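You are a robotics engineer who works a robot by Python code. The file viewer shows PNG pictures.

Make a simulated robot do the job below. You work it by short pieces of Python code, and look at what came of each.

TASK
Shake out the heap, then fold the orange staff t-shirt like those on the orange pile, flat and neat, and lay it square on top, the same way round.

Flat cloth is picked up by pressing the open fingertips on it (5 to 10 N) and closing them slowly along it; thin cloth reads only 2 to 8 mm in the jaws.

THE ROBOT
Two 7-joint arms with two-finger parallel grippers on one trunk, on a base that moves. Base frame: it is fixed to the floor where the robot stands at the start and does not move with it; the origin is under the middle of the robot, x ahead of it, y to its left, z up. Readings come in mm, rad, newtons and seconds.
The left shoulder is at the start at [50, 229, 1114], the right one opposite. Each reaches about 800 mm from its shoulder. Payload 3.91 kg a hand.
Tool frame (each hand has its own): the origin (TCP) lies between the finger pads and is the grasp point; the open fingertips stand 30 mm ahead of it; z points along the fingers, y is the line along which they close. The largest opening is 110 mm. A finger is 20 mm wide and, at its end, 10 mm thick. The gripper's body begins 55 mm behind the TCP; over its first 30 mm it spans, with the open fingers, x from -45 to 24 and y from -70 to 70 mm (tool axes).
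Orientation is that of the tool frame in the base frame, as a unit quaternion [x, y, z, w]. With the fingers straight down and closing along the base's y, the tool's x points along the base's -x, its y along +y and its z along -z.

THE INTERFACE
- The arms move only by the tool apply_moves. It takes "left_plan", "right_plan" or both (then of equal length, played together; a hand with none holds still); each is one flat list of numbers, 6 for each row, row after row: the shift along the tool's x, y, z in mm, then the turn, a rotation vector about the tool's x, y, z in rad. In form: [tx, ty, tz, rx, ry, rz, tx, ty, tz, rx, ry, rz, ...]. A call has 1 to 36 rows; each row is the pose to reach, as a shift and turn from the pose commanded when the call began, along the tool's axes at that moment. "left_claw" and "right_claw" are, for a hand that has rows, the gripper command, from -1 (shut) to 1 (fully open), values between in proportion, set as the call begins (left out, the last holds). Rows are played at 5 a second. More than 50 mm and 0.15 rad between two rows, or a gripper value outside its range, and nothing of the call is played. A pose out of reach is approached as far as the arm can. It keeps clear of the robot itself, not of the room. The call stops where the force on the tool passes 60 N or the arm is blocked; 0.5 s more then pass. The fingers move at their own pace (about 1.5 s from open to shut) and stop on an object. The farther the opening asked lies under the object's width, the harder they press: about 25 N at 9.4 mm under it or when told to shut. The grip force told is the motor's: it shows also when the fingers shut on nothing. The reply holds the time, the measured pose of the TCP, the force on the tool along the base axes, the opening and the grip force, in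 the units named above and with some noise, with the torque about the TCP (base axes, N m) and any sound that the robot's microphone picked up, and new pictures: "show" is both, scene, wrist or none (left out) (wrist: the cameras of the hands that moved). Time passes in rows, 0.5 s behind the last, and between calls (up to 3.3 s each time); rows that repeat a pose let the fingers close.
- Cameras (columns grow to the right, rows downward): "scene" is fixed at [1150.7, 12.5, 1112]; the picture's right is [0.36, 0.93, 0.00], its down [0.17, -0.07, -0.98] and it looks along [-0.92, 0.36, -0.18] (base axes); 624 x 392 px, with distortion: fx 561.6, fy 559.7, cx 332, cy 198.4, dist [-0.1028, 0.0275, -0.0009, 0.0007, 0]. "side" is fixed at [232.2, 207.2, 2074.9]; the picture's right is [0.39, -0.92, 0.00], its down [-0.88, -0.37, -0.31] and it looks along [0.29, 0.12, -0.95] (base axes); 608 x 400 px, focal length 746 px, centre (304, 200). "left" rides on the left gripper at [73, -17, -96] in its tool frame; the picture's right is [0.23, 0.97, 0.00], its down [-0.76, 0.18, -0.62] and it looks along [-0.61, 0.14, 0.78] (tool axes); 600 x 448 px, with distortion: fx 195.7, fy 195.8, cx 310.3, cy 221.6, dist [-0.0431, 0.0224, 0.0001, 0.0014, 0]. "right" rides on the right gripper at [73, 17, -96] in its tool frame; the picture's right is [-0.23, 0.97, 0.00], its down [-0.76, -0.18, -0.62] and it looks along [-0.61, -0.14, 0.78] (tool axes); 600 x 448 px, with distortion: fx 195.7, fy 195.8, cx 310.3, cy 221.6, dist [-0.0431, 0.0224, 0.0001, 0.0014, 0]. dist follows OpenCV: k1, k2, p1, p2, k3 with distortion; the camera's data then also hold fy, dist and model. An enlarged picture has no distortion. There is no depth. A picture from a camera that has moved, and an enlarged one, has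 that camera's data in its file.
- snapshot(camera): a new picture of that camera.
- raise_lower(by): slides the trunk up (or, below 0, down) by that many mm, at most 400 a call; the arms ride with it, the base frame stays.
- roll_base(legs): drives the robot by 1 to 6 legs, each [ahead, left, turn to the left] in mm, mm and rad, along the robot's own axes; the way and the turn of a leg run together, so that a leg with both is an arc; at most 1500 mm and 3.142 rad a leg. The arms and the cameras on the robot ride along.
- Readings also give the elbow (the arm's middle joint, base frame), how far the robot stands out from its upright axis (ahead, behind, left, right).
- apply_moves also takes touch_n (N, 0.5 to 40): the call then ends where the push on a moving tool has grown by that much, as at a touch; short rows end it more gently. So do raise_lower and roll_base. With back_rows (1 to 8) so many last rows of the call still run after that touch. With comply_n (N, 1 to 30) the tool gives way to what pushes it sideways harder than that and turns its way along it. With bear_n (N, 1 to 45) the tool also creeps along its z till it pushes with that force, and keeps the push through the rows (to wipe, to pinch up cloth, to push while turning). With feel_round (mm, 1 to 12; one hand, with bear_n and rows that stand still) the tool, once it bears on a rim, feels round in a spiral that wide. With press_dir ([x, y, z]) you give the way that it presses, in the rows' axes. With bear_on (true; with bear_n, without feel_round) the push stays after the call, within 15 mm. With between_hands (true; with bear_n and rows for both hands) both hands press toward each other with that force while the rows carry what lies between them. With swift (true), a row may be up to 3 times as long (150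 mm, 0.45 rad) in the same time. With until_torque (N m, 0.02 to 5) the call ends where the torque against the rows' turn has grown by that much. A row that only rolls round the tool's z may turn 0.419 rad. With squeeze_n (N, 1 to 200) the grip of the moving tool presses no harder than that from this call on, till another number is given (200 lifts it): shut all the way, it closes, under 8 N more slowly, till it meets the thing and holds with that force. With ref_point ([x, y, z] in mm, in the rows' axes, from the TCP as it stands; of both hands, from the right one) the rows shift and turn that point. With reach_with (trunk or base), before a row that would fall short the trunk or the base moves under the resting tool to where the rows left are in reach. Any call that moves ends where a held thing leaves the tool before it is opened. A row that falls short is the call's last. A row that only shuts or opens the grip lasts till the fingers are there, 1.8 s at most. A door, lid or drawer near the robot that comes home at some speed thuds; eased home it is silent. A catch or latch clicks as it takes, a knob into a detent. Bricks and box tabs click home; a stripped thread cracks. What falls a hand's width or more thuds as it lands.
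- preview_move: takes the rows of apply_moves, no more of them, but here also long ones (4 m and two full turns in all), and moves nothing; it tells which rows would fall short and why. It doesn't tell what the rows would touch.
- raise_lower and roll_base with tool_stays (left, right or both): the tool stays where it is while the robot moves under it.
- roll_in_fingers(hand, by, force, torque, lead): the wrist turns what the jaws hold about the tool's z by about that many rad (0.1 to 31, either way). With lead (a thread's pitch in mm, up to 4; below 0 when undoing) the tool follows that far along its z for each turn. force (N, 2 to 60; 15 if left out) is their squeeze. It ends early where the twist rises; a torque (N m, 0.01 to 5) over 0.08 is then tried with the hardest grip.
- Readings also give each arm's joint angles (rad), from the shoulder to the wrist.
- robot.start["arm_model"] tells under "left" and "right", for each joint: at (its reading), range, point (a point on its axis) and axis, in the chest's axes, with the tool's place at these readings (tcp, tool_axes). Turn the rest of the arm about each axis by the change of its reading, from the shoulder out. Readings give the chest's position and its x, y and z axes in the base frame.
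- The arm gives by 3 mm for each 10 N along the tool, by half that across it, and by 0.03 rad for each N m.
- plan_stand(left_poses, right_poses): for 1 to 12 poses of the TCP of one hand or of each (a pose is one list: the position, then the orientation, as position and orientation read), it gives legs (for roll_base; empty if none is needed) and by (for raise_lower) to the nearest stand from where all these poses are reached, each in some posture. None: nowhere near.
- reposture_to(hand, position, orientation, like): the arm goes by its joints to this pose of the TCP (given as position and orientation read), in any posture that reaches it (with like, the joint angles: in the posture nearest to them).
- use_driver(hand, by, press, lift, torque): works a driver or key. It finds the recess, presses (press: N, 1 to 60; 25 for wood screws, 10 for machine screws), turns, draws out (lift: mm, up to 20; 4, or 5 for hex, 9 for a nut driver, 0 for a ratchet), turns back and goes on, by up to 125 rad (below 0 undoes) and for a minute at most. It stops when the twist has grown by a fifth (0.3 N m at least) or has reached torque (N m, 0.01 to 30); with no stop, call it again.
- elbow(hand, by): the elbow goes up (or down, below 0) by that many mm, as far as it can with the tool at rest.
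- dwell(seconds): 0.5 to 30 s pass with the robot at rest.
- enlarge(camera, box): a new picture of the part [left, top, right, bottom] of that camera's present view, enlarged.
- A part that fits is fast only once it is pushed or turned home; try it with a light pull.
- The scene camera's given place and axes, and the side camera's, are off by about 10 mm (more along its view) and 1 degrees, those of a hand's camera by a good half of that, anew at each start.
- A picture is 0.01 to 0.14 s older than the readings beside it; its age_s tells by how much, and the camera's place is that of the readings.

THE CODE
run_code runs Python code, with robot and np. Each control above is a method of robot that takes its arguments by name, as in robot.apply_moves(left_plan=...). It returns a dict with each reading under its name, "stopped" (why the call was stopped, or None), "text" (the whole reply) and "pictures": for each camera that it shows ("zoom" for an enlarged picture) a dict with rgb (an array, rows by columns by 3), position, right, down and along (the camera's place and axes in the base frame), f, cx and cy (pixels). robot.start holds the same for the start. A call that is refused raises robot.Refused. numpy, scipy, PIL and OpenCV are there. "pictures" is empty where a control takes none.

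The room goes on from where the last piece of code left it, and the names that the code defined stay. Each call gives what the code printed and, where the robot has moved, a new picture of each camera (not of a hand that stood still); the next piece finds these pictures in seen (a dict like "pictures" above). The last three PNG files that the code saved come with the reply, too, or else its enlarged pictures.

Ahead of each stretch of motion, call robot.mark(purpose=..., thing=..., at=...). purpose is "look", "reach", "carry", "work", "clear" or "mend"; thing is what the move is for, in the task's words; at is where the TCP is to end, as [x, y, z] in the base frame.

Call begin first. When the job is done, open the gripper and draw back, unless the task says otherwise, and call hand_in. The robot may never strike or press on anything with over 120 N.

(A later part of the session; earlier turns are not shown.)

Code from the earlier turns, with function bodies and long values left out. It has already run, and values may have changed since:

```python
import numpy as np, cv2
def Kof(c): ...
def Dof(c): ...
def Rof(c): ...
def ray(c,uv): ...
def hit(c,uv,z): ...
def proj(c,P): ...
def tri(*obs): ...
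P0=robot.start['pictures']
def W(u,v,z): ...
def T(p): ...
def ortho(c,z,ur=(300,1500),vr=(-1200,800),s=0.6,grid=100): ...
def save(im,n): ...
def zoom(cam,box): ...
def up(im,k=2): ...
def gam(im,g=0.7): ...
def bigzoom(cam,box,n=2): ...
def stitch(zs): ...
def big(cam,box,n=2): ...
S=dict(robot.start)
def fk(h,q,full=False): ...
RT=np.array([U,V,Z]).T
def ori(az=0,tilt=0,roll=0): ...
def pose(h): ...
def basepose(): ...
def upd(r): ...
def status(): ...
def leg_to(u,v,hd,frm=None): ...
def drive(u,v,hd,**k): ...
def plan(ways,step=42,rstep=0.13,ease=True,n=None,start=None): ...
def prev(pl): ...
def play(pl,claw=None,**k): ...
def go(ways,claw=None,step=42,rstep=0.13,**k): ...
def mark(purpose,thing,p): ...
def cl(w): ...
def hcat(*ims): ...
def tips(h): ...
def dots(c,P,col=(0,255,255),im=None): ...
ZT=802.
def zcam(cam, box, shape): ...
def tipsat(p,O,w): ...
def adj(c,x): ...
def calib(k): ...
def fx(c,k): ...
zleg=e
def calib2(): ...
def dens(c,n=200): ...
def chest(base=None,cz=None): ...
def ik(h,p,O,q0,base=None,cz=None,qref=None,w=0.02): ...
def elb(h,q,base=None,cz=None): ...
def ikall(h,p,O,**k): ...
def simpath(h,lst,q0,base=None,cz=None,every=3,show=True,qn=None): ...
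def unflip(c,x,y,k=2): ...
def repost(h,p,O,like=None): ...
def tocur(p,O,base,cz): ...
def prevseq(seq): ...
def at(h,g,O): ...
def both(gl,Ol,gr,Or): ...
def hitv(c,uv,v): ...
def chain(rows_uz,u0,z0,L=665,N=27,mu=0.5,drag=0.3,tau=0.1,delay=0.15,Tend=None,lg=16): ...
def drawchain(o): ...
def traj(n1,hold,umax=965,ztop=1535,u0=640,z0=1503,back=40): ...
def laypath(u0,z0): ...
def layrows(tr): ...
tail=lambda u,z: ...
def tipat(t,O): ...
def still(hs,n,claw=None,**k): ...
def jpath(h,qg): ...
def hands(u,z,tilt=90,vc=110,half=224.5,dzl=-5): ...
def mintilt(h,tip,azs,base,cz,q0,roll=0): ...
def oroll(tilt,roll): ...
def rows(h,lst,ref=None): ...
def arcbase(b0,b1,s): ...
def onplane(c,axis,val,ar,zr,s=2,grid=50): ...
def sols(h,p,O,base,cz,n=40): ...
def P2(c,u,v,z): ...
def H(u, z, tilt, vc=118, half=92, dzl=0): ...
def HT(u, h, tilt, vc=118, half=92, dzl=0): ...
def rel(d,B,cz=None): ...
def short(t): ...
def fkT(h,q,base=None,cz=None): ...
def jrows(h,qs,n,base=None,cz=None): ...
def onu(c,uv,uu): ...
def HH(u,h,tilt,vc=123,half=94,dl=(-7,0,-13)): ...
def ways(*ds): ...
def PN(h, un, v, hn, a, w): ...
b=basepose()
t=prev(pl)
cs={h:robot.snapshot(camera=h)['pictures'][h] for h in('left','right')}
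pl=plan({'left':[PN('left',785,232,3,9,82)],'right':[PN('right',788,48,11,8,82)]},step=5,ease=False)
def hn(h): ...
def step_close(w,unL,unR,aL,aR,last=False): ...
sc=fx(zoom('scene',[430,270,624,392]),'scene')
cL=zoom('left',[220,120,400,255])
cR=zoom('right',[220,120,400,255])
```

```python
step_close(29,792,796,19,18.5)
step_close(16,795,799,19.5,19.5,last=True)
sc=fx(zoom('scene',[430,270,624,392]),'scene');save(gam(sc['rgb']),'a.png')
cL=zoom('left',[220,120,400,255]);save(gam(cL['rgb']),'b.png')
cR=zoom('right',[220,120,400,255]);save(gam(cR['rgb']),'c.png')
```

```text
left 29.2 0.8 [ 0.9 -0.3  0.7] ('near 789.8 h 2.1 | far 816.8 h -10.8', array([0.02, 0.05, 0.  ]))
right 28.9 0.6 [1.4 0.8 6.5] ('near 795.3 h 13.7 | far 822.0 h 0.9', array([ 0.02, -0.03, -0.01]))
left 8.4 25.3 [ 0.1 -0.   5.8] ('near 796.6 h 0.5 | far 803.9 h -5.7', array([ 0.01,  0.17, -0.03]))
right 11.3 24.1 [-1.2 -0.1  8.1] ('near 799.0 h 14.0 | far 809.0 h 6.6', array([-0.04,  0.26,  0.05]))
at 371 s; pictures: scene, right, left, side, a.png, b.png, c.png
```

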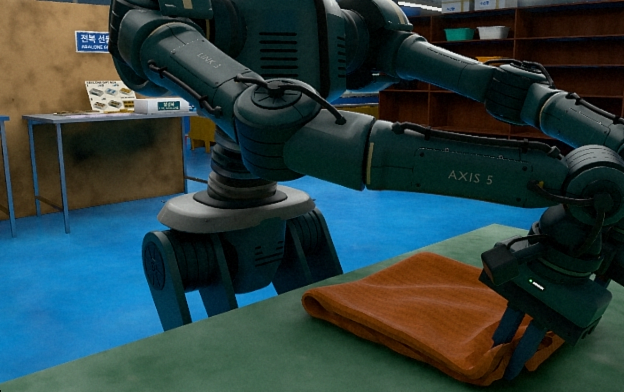

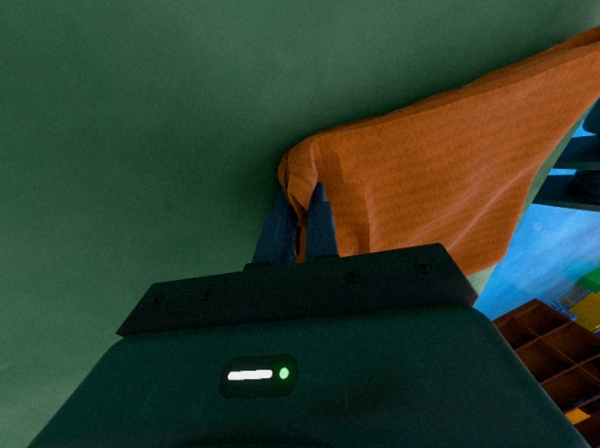

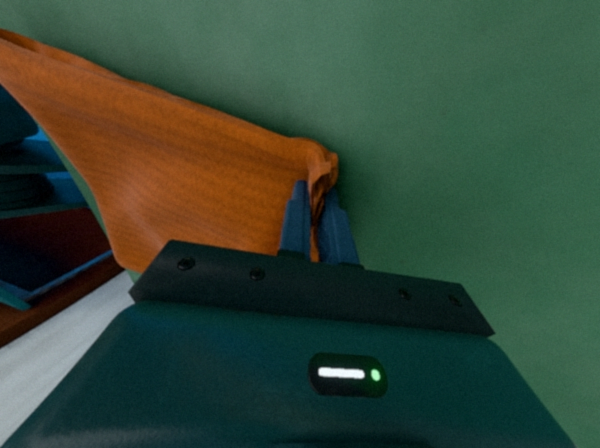

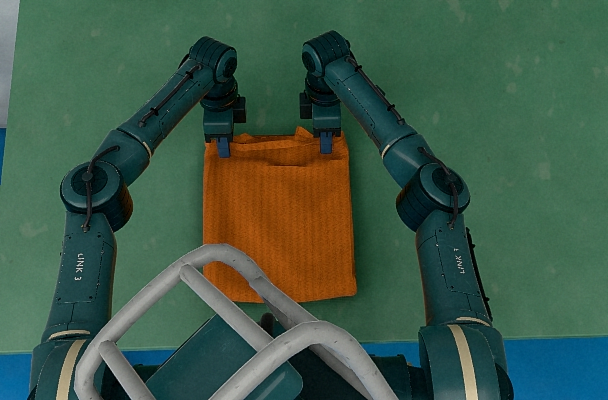

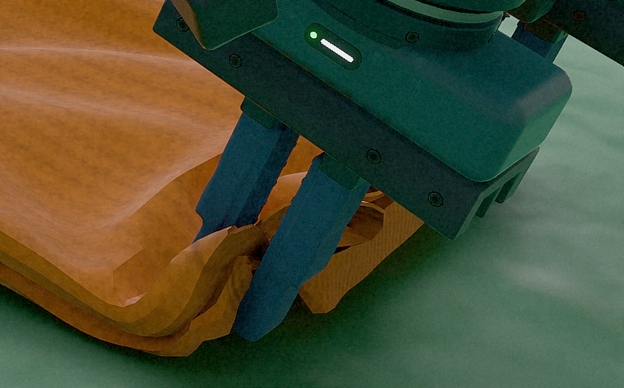

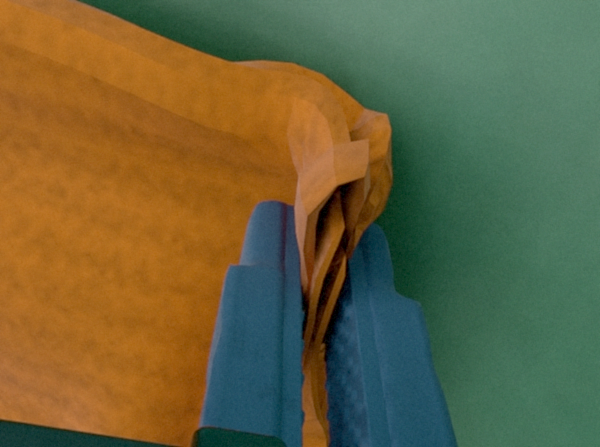

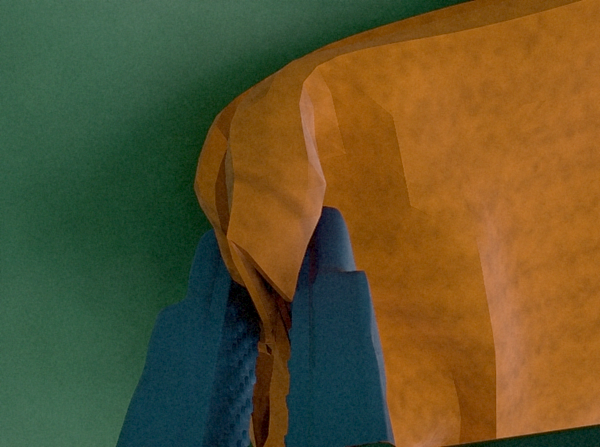

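```python
def tip(h):
    p,O=pose(h);return p+30*O[:,2]
print(tip('left'),tip('right'))
def HH(u,h,tilt,vc=140,half=92.2,dl=(-3,0,-11)):
    return {'left':tipat(np.array([u,vc+half,ZT+h])+dl,ori(0,tilt,90)),'right':tipat((u,vc-half,ZT+h),ori(0,tilt,-90))}
pl=plan(ways(HH(801,35,-19),HH(782,85,-15)),step=14);t=prev(pl);print(t);assert 'every row' in t
mark('carry','folded orange staff t-shirt',(640,-800,890))
play(pl);status()
sc=fx(zoom('scene',[400,230,624,392]),'scene');save(gam(sc['rgb']),'a.png')
cL=zoom('left',[200,90,420,255]);save(gam(cL['rgb']),'b.png')
cR=zoom('right',[200,90,420,255]);save(gam(cR['rgb']),'c.png')
```

```text
[800.5866331 232.0730163 801.0748063] [804.34771763  48.13526689 814.02755895]
every row is in reach
left [787.5 233.1 902.3] z [-0.26  0.   -0.97] y [ 0.97  0.01 -0.26] F [ 0.5 -0.4 -0.4] w 7.3 gf 22.2 q [ 1.35  0.31 -1.49  1.16  1.58 -1.67 -0.72] elb [ 624.  443. 1112.]
right [790.8  46.9 912.7] z [-0.25  0.   -0.97] y [-0.97 -0.    0.25] F [ 0.1  0.5 -0.9] w 10.0 gf 19.6 q [ 1.21  0.27 -1.2   1.16  1.33 -1.84 -0.73] elb [ 619. -156. 1075.]
base [2.804e+02 1.330e+02 1.000e-01] chest z 1175.5 stopped None t 377.8
at 379 s; pictures: scene, right, left, side, a.png, b.png, c.png
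```

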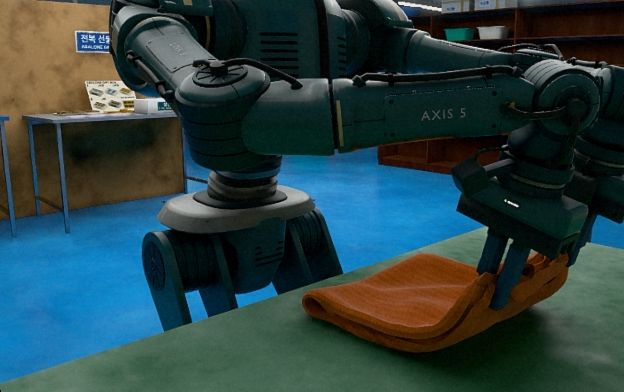

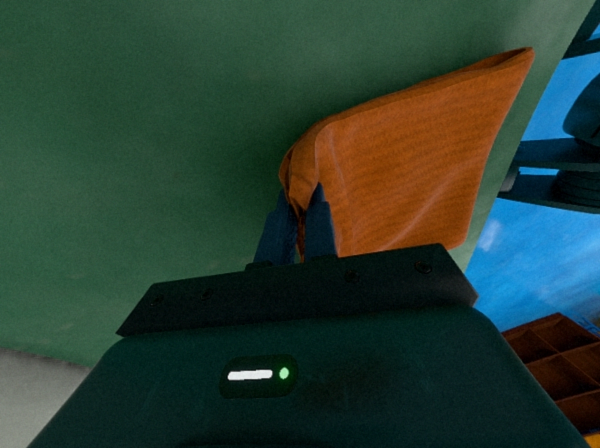

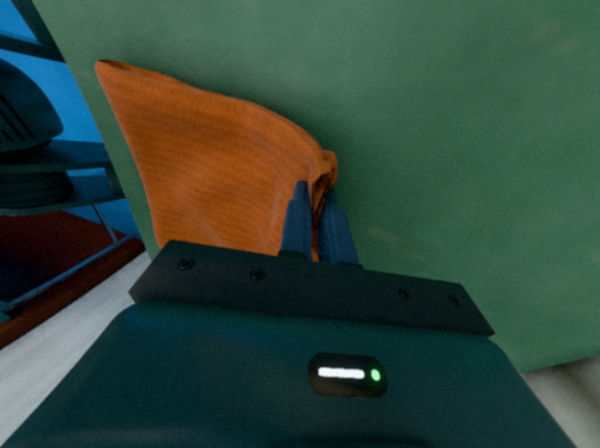

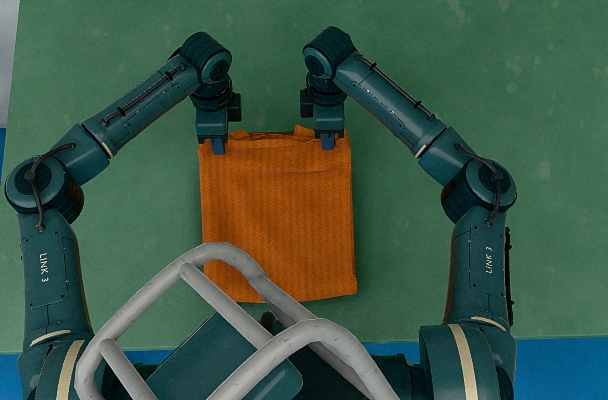

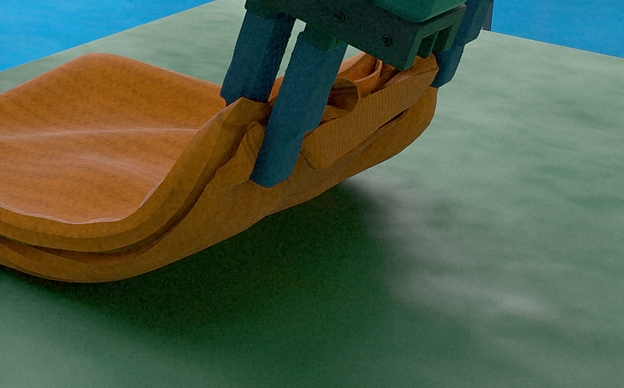

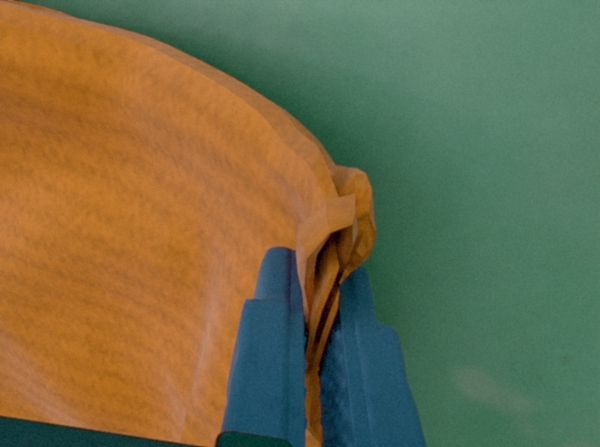

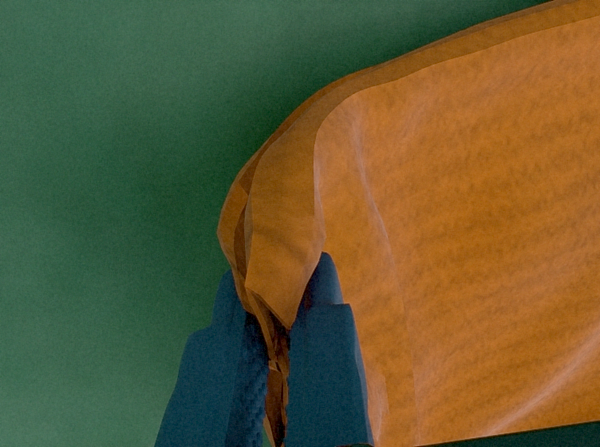

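```python
import os,glob
from PIL import Image
print(os.getcwd());fs=sorted(glob.glob('**/*.png',recursive=True));print(len(fs),fs[-12:])
print(robot.start['text'][:1500])
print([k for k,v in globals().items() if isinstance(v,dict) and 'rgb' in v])
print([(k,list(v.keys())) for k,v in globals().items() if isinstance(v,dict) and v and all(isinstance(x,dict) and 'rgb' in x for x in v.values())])
```

```text
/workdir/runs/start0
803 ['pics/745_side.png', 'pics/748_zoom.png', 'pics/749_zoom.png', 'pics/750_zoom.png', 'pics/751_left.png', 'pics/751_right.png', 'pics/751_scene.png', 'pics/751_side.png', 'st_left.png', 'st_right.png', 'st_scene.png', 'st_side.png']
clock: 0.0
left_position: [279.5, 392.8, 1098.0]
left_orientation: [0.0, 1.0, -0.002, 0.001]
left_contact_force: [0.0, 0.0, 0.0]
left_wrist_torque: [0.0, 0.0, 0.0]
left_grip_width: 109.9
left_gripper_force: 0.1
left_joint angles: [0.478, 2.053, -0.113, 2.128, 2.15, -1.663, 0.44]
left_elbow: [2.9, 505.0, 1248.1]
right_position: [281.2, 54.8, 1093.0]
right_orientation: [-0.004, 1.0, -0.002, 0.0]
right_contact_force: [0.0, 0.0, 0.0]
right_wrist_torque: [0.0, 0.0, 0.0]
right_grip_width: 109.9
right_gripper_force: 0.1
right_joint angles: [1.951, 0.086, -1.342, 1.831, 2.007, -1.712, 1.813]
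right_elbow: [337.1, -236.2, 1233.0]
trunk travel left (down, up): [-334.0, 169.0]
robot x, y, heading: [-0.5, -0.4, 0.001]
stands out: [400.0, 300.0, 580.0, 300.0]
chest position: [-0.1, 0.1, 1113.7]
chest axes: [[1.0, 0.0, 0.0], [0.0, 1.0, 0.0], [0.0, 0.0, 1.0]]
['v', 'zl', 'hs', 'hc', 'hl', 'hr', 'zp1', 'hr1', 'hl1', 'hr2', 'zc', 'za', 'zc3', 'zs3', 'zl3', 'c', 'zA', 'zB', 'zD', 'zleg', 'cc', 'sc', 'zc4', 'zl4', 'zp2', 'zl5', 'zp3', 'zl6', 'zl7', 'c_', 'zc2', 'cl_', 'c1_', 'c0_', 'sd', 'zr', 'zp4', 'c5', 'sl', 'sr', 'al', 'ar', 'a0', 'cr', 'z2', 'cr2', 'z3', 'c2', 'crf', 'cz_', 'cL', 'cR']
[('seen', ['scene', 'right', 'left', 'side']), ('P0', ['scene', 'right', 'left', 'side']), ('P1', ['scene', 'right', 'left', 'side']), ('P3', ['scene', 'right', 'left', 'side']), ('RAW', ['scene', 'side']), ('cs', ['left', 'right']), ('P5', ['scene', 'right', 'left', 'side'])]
at 379 s; pictures: none, as the robot has not moved
```

```python
im=Image.open('pics/751_right.png');print(im.info)
names=sorted(glob.glob('pics/*_right.png'),key=lambda s:int(os.path.basename(s).split('_')[0]));print(len(names))
def floor(c): return gam(ortho(c,100,ur=(-500,700),vr=(-1200,700),s=0.35,grid=100))
save(np.vstack([floor(P0['right']),floor(P0['left'])]),'a.png')
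save(hcat(gam(P0['right']['rgb']),gam(P0['left']['rgb'])),'b.png')
save(gam(zleg['rgb']),'c.png')
```

```text
{}
110
at 379 s; pictures: a.png, b.png, c.png
```

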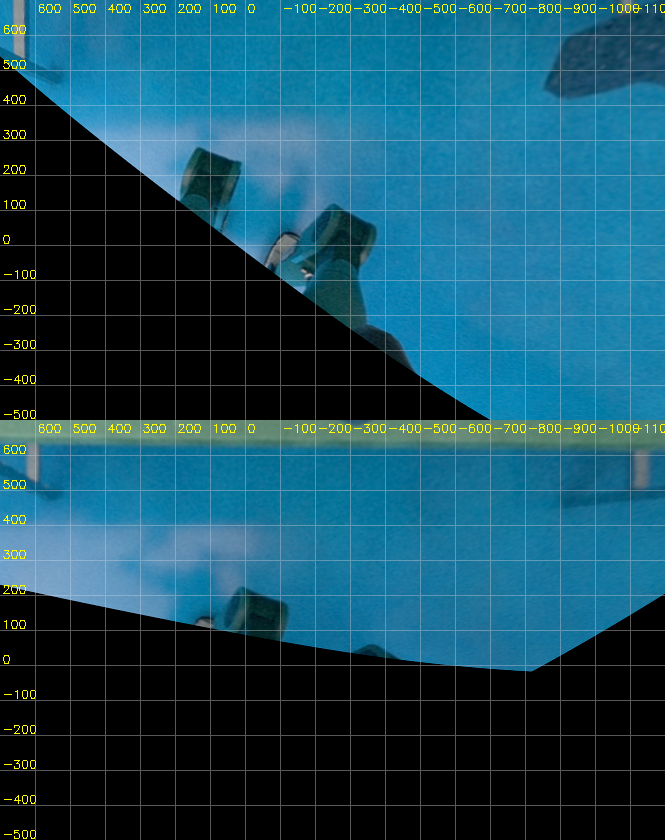

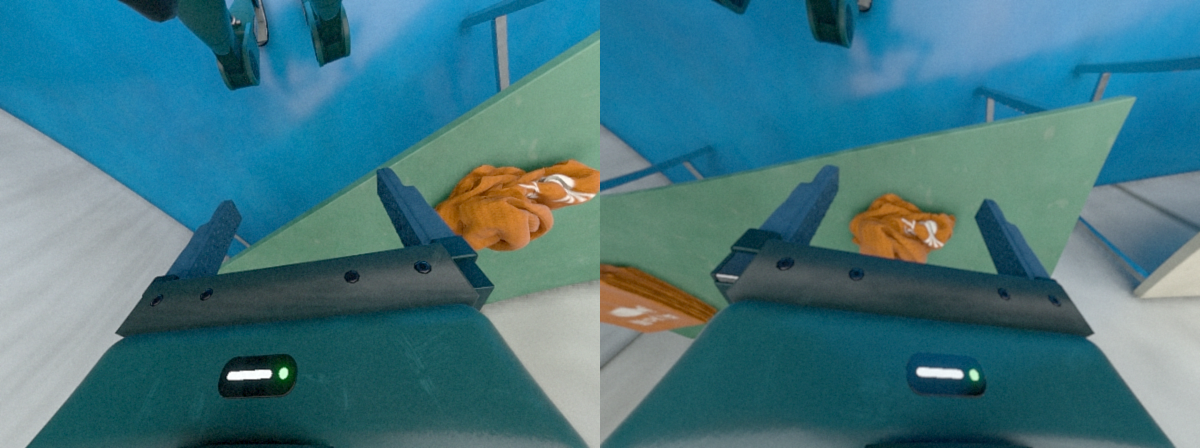

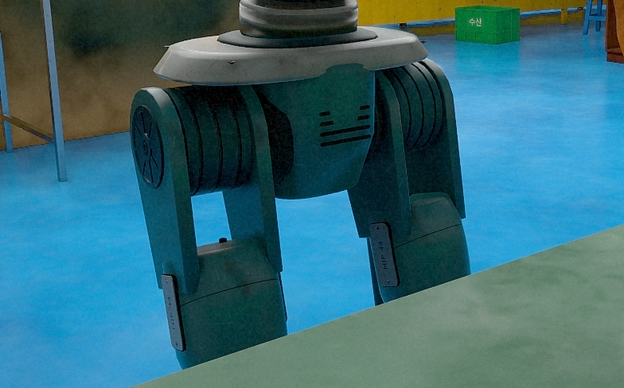

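```python
b=basepose();cz0=S['chest position'][2]
for cz in(1275,1235):
    dz=cz-cz0
    seq=[(b,cz,HH(782,85+dz,-15)),(b,cz,HH(760,260,8)),(b,cz,HH(750,330,22)),(b,cz,HH(750,385,32))]
    print(cz,'lift',short(prevseq(seq)))
    for ub in(280,240):
        Bp=(ub,-790,0);vc=-803
        s2=[(Bp,cz,HH(*x,vc)) for x in[(870,385,38),(965,370,42),(965,325,42),(880,290,45),(800,215,52),(740,140,60),(700,85,68),(680,80,70)]]
        print('   ',ub,short(prevseq(seq+s2)))
```

```text
1275 lift every row is in reach
    280 every row is in reach
    240 every row is in reach
1235 lift every row is in reach
    280 every row is in reach
    240 every row is in reach
at 379 s; pictures: scene, side
```

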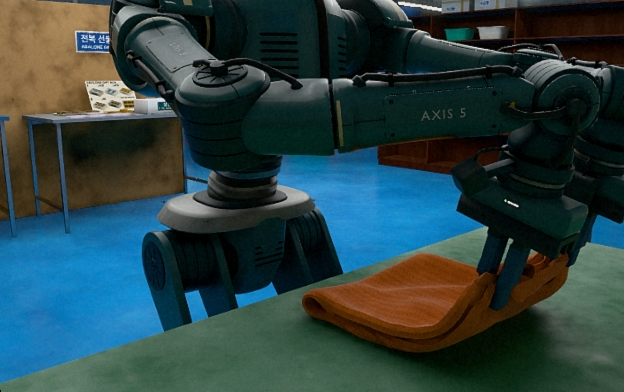

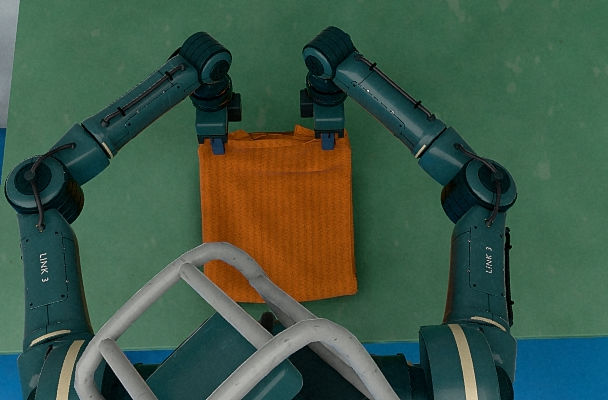

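```python
upd(robot.raise_lower(by=70))
pl=plan(ways(HH(758,240,2),HH(745,315,16),HH(745,385,28)),step=20,rstep=0.08);t=prev(pl);print(t);assert 'every row' in t
play(pl,claw={'left':-1,'right':-1});status()
sc=fx(big('scene',[330,0,624,392],2),'scene');save(gam(sc['rgb']),'a.png')
print(tip('left'),tip('right'))
```

```text
every row is in reach
left [ 726.2  231.6 1203.4] z [ 0.47  0.   -0.88] y [0.88 0.   0.47] F [-0.2 -1.2 -1. ] w 7.3 gf 22.0 q [ 1.75  0.58 -1.34  2.02  1.36 -1.74 -0.18] elb [ 595.  520. 1299.]
right [ 730.5   47.4 1214.5] z [ 0.47  0.   -0.88] y [-0.88  0.   -0.47] F [ 0.3  0.4 -1.4] w 9.7 gf 19.4 q [ 1.77  0.56 -1.33  1.99  1.38 -1.74 -0.19] elb [ 598. -240. 1304.]
base [2.804e+02 1.330e+02 1.000e-01] chest z 1246.0 stopped None t 384.5
[ 740.26444169  231.64610154 1176.88593345] [ 744.59486588   47.41579341 1188.01300808]
at 387 s; pictures: scene, right, left, side, a.png
```

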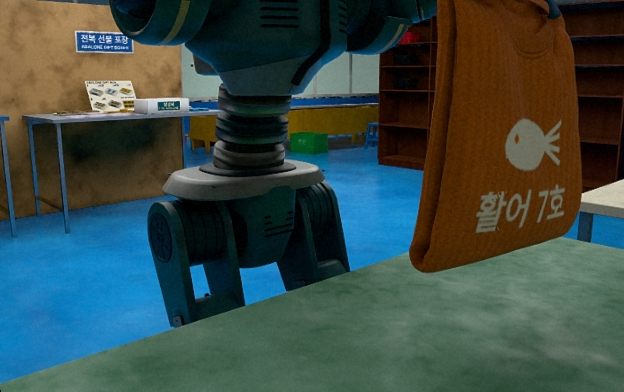

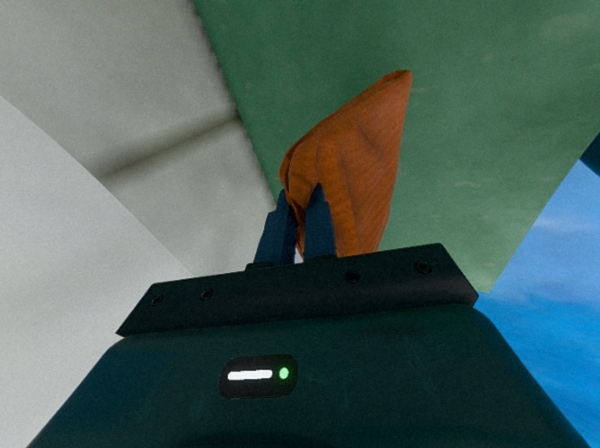

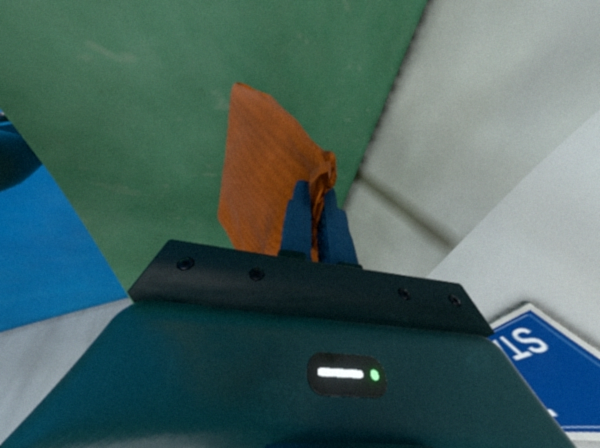

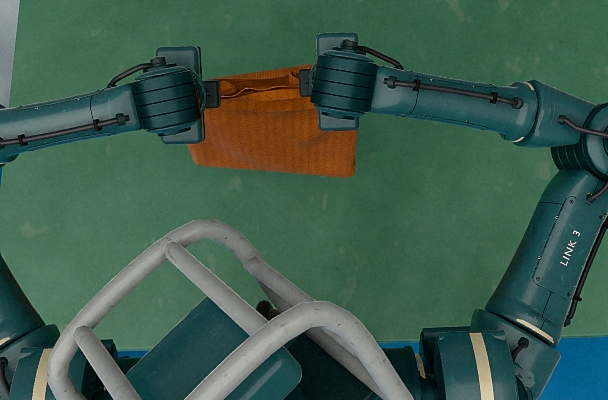

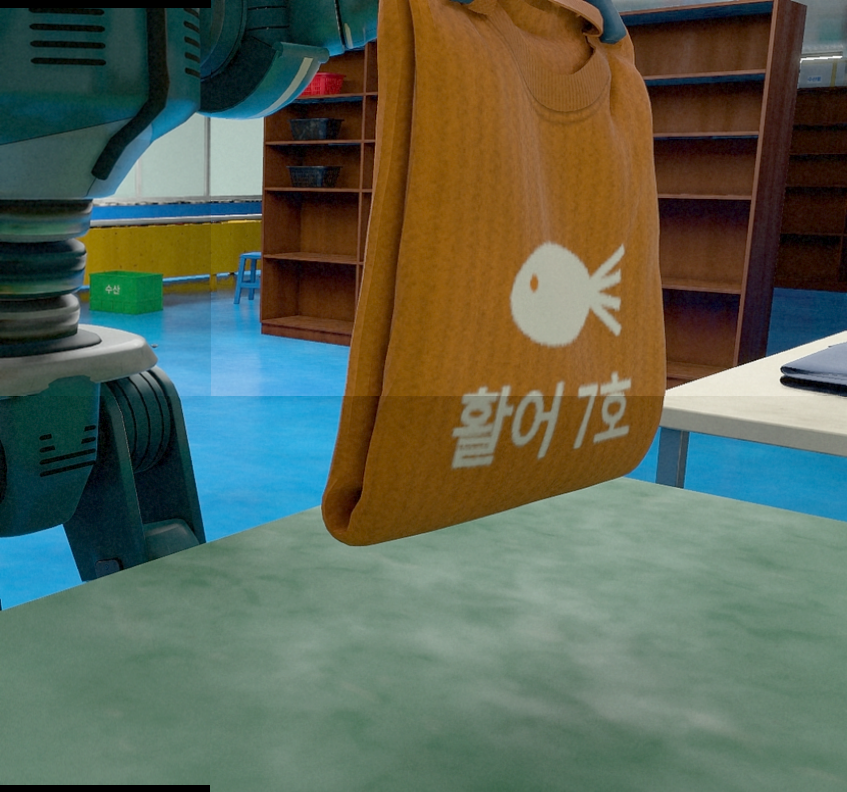

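```python
sdz=fx(zoom('side',[160,20,400,190]),'side');save(gam(sdz['rgb']),'a.png')
scz=fx(zoom('scene',[390,150,610,290]),'scene');save(gam(scz['rgb']),'b.png')
cR=zoom('right',[260,40,440,175]);cL=zoom('left',[190,60,370,250])
save(hcat(gam(cL['rgb']),gam(cR['rgb'])),'c.png');print(sdz['rgb'].shape,scz['rgb'].shape,cL['rgb'].shape)
```

```text
(400, 608, 3) (388, 624, 3) (447, 600, 3)
at 393 s; pictures: a.png, b.png, c.png
```

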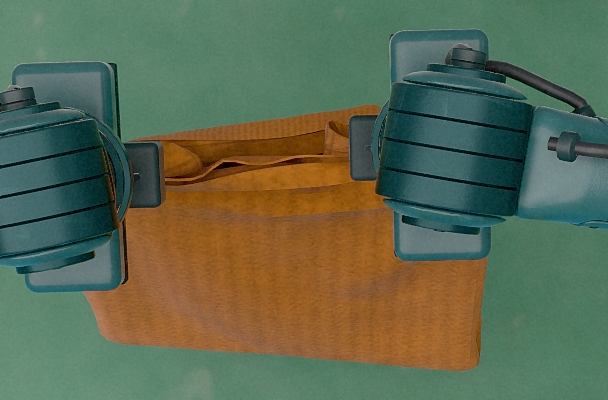

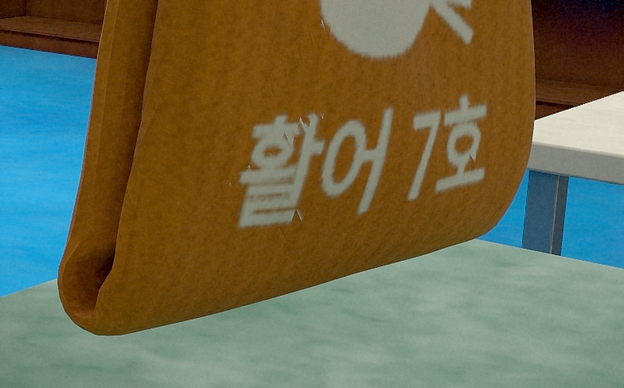

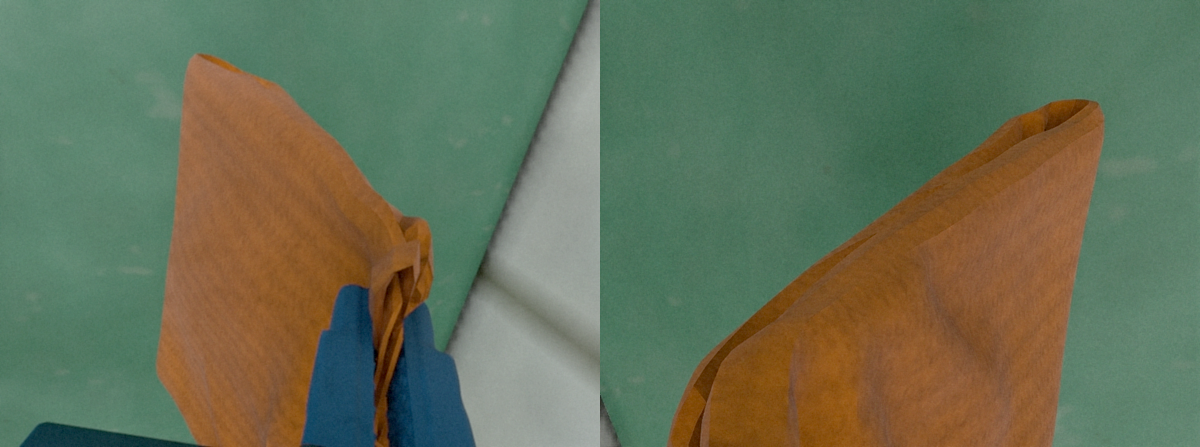

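```python
for n,obs in[('R back-bottom',[(sdz,(474,368)),(scz,(60,285))]),('R hand+scene',[(cR,(497,105)),(scz,(62,295))]),('L top+hand',[(sdz,(105,338)),(cL,(192,60))]),('R top+Rhand',[(sdz,(474,368)),(cR,(500,110))])]:
    p,e=tri(*obs);print(n,T(p).round(1),e)
def onv(c,uv,vv):
    p0=T(c['position']);d=RT.T@ray(c,uv)[0];return (p0+d*((vv-p0[1])/d[1])).round(1)
print('R bottom',onv(scz,(100,334),14),'R front',onv(scz,(112,270),14),'R back',onv(scz,(59,278),14))
print('L bottom',onv(scz,(488,233),268),onv(scz,(520,195),268))
# gripper bodies in the top camera: outer corner of each housing
for h,uv in[('left',(65,62)),('right',(440,30))]:
    p,O=pose(h);s=1 if h=='left' else -1
    q=p+O@np.array([-5,s*70,-110]);print(h,q.round(),T(hit(sdz,uv,q[2])).round())
```

```text
R back-bottom [707.4   8.1 925.9] [0.7, 0.7]
R hand+scene [710.4   9.8 922.5] [1.9, 1.9]
L top+hand [731.4 263.1 941.4] [0.8, 0.8]
R top+Rhand [708.2  10.1 927.2] [3.0, 3.0]
R bottom [723.4  14.  908.6] R front [728.  14. 935.] R back [703.3  14.  926.7]
L bottom [766. 268. 907.] [779.5 268.  928. ]
left [ 737.  227. 1333.] [ 723.  228. 1333.]
right [ 741.   52. 1345.] [ 729.   48. 1345.]
at 393 s; pictures: none, as the robot has not moved
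```

```python
mark('carry','folded orange staff t-shirt',(690,-895,890))
r=drive(248,-795,0);status();print(r['stopped'])
cs={h:robot.snapshot(camera=h)['pictures'][h] for h in('left','right')}
save(hcat(*[gam(ortho(cs[h],857+(-11 if h=='left' else 0),ur=(540,1040),vr=(-990,-620),s=1.6,grid=50)) for h in('left','right')]),'c.png')
```

```text
left [ 691.4 -690.  1203.6] z [ 0.47 -0.   -0.88] y [ 0.88 -0.01  0.47] F [-0.  -1.1 -1.1] w 7.3 gf 21.7 q [ 1.75  0.58 -1.34  2.02  1.36 -1.74 -0.18] elb [ 563. -400. 1298.]
right [ 693.9 -874.7 1214.7] z [ 0.47  0.   -0.88] y [-0.88  0.01 -0.47] F [ 0.4  0.1 -1.2] w 9.7 gf 19.3 q [ 1.77  0.56 -1.33  1.99  1.38 -1.74 -0.19] elb [  560. -1161.  1304.]
base [ 2.448e+02 -7.840e+02 -3.000e-01] chest z 1246.2 stopped None t 402.2
None
at 403 s; pictures: scene, right, left, side, c.png
```

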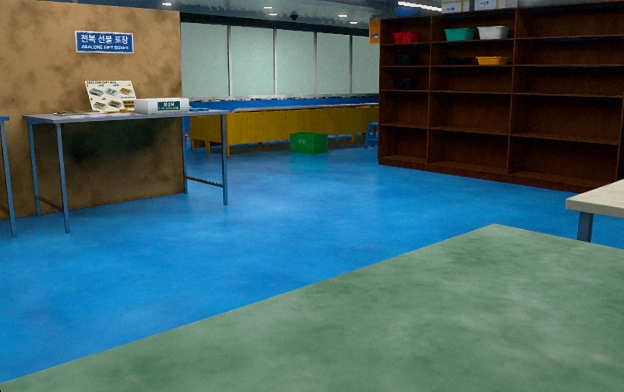

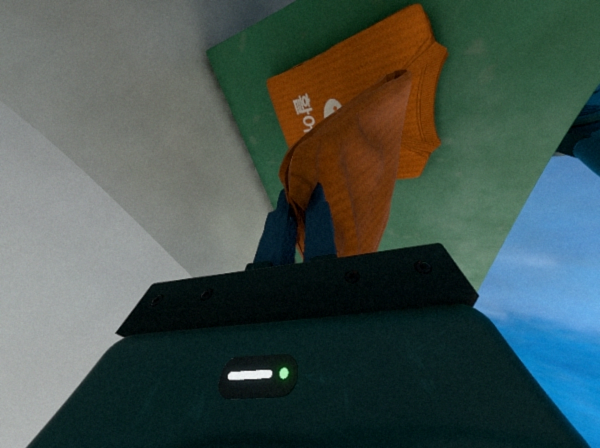

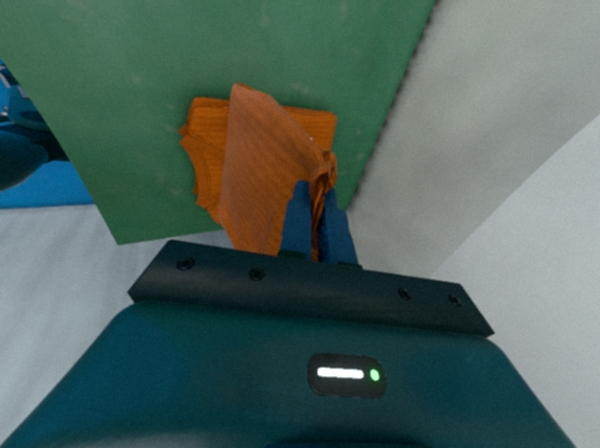

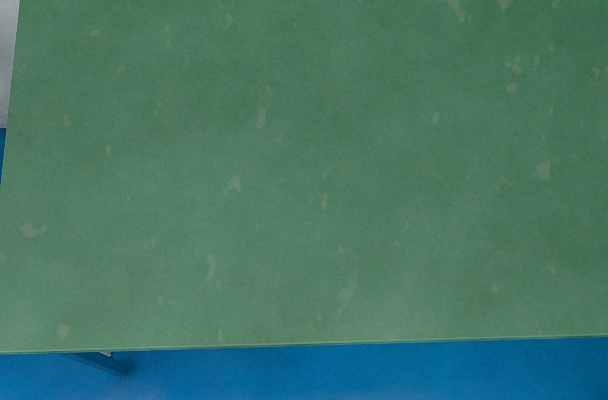

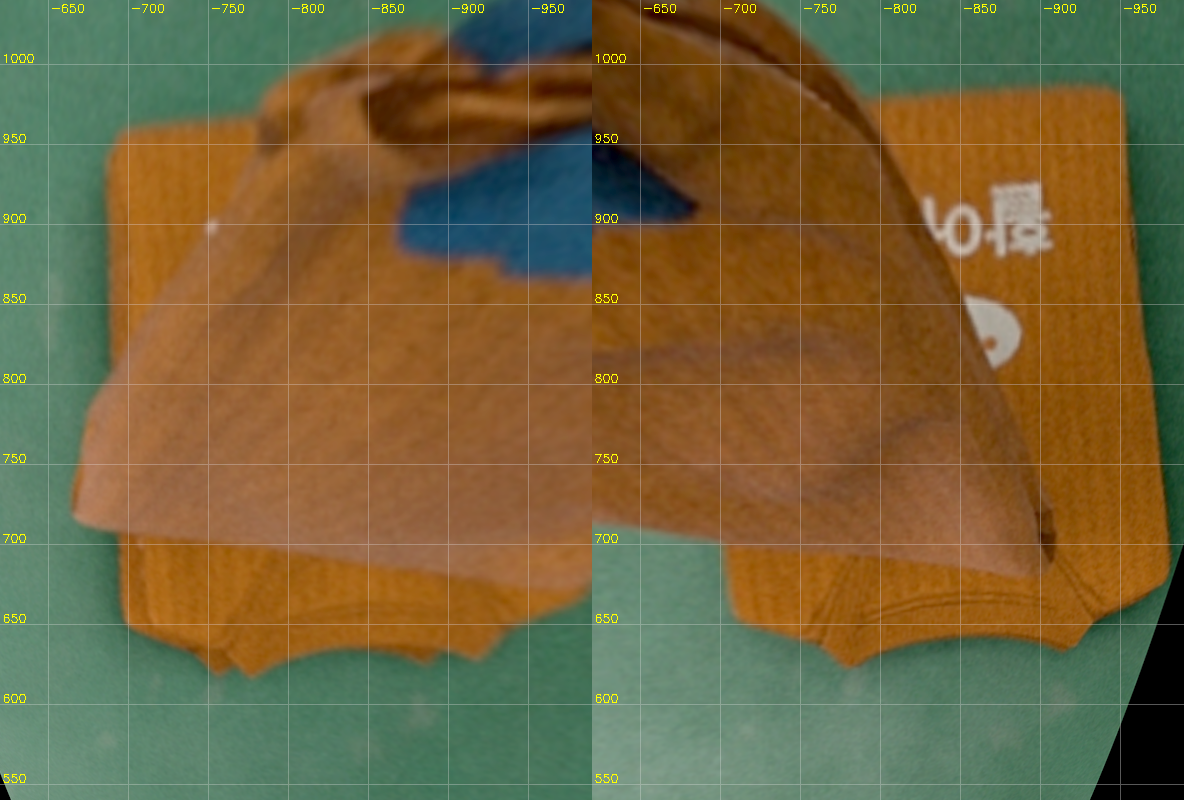

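```python
zR=zoom('right',[235,0,485,190]);zL=zoom('left',[150,75,360,235])
zR2=zoom('right',[375,0,475,190]);
save(gam(zR['rgb']),'a.png');save(gam(zL['rgb']),'b.png')
save(hcat(gam(ortho(zL,846,ur=(580,1020),vr=(-1000,-660),s=2,grid=20)),gam(ortho(zR,857,ur=(580,1020),vr=(-1000,-660),s=2,grid=20))),'c.png')
print(T(zL['position']),T(zR['position']))
```

```text
[ 633.09465584 -615.94846923 1279.5       ] [ 633.67067829 -946.07183738 1291.3       ]
at 403 s; pictures: a.png, b.png, c.png
```

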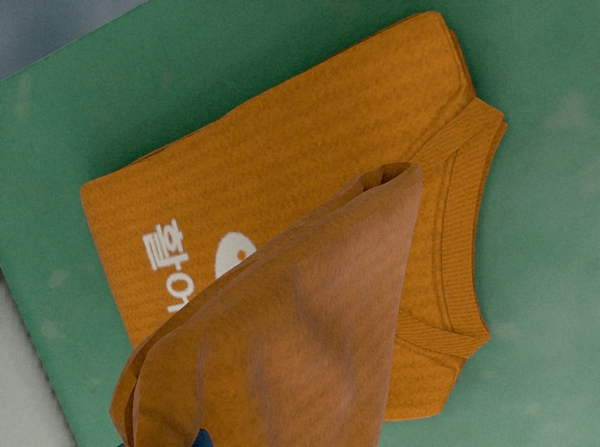

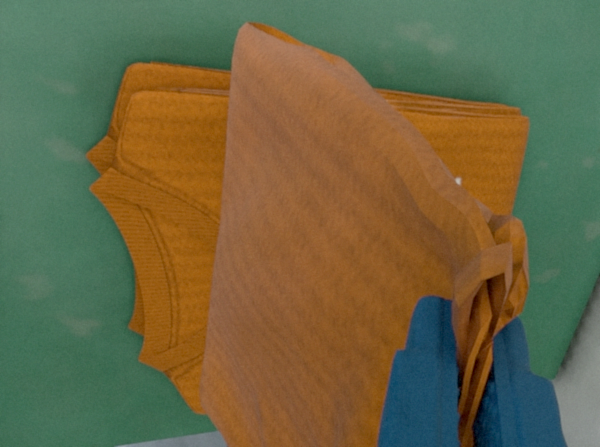

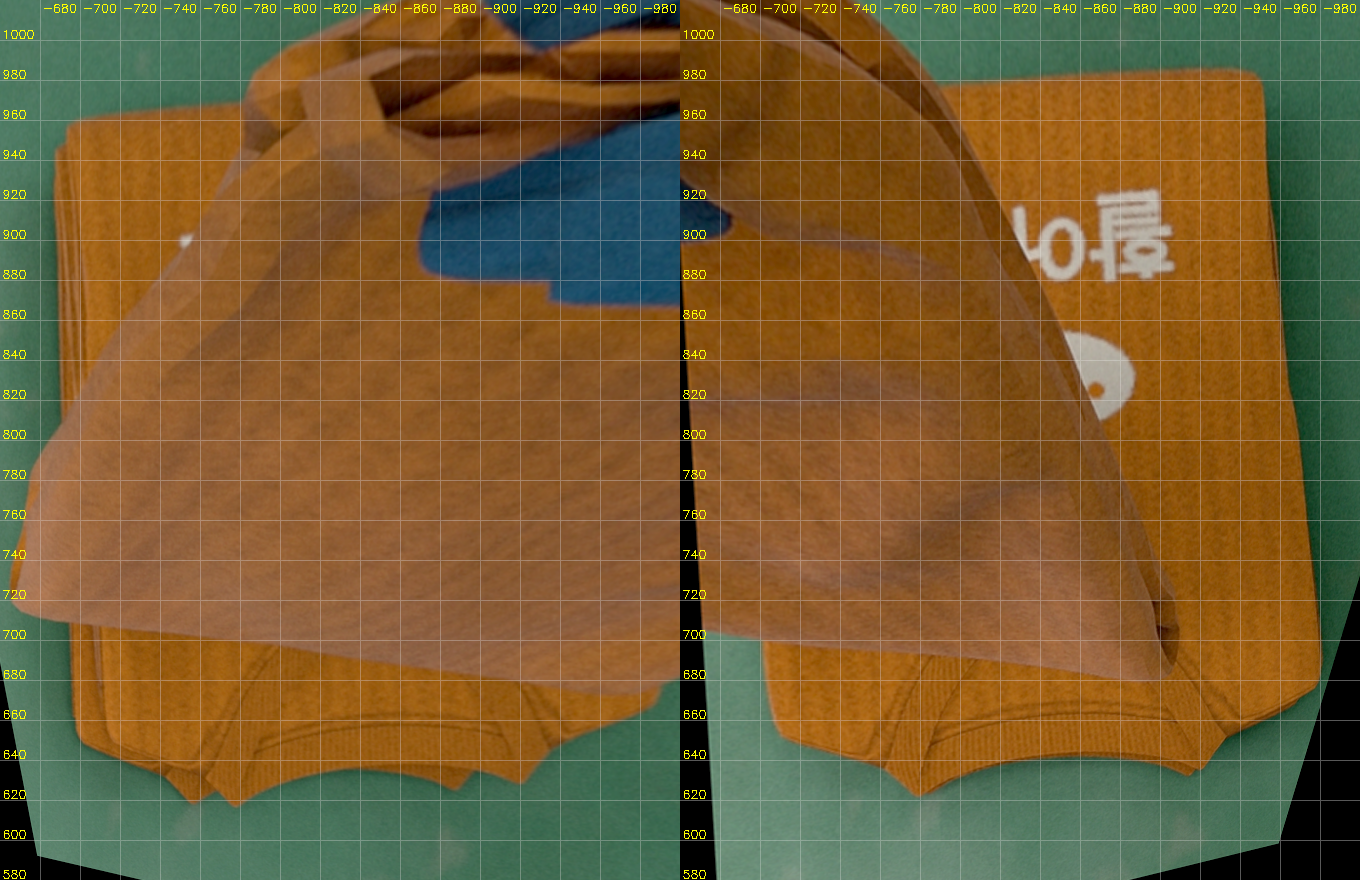

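```python
print('wall foot',T(hit(cs['left'],(5,209),0)).round(),T(hit(cs['left'],(90,205),0)).round())
print('table corners',T(hit(cs['left'],(118,244),ZT-9)).round(),T(hit(cs['right'],(207,52),ZT)).round(),T(hit(cs['right'],(295,2),ZT)).round(),T(hit(cs['right'],(598,88),ZT)).round(),T(hit(cs['right'],(482,280),ZT)).round())
ZP=857;YAW=4.4
def HP(u,h,tilt,dv=0,half=92.2,dl=(-3,0,-9),yaw=None):
    yw=YAW if yaw is None else yaw;a=np.radians(yw)
    c=np.array([u,-820-(974-u)*np.tan(np.radians(YAW))+dv,ZP+h]);lat=np.array([-np.sin(a),np.cos(a),0])
    return {'left':tipat(c+half*lat+dl,ori(yw,tilt,90)),'right':tipat(c-half*lat,ori(yw,tilt,-90))}
b=basepose();cz0=S['chest position'][2]
LAY=[(870,325,36),(1000,312,44),(1010,272,45),(945,248,47),(885,198,52),(822,138,58),(765,84,64),(728,50,69),(714,36,70),(690,32,70),(650,36,70)]
for Bp in[(278,-822,3),(265,-822,3),(255,-822,3)]:
    print(Bp,short(prevseq([(Bp,cz0,HP(*x)) for x in LAY])))
```

```text
wall foot [ -141. -1462.     0.] [  110. -1465.     0.]
table corners [  442. -1060.   793.] [ 1195. -1048.   802.] [  900. -1051.   802.] [ 450. -819.  802.] [ 453. -333.  802.]
(278, -822, 3) every row is in reach
(265, -822, 3) every row is in reach
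(255, -822, 3) every row is in reach
at 403 s; pictures: scene, side
```

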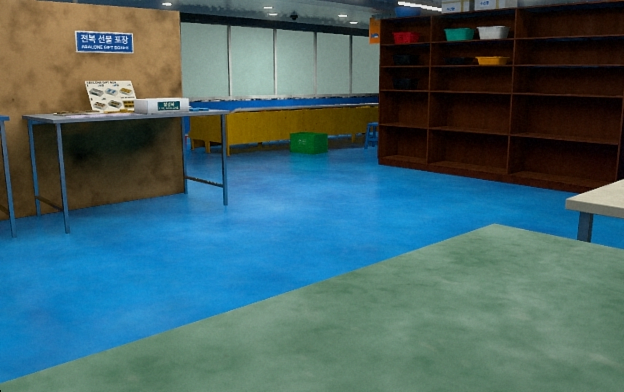

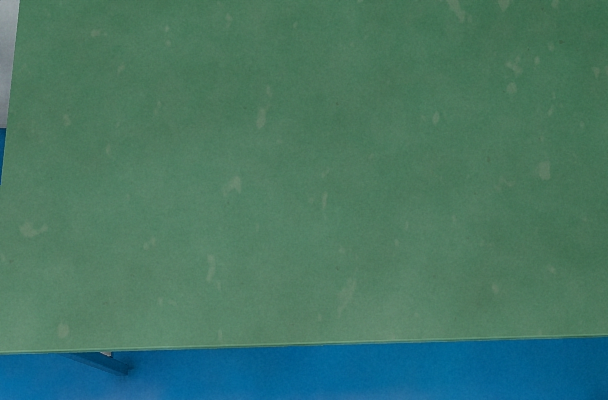

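```python
t=prevseq([(b,cz0,HP(*x)) for x in LAY]);print(short(t))
if 'every row' not in t:
    drive(265,-818,3);status()
pl=plan(ways(HP(860,326,35),HP(985,318,43),HP(1008,300,45)),step=26,rstep=0.06);t=prev(pl);print(len(pl['left']),t);assert 'every row' in t
play(pl);status()
zR=zoom('right',[260,0,560,225]);zL=zoom('left',[90,40,370,250])
save(gam(zR['rgb']),'a.png');save(gam(zL['rgb']),'b.png')
save(hcat(gam(ortho(zL,848,ur=(580,1080),vr=(-1000,-640),s=1.8,grid=50)),gam(ortho(zR,857,ur=(580,1080),vr=(-1000,-640),s=1.8,grid=50))),'c.png')
```

```text
every row is in reach
14 every row is in reach
left [ 976.8 -727.1 1168.2] z [ 0.7   0.05 -0.71] y [0.71 0.06 0.71] F [-0.2 -1.1 -1.3] w 7.3 gf 21.6 q [ 1.64  0.06 -1.48  0.78  0.96 -1.15 -0.67] elb [ 606. -554. 1269.]
right [ 994.4 -910.1 1177.8] z [ 0.71  0.05 -0.71] y [-0.7  -0.06 -0.71] F [ 0.3  0.1 -0.9] w 9.5 gf 19.1 q [ 1.61  0.22 -1.38  0.8   1.07 -1.05 -1.02] elb [  600. -1062.  1263.]
base [ 2.449e+02 -7.839e+02 -3.000e-01] chest z 1246.3 stopped None t 406.1
at 408 s; pictures: scene, right, left, side, a.png, b.png, c.png
```

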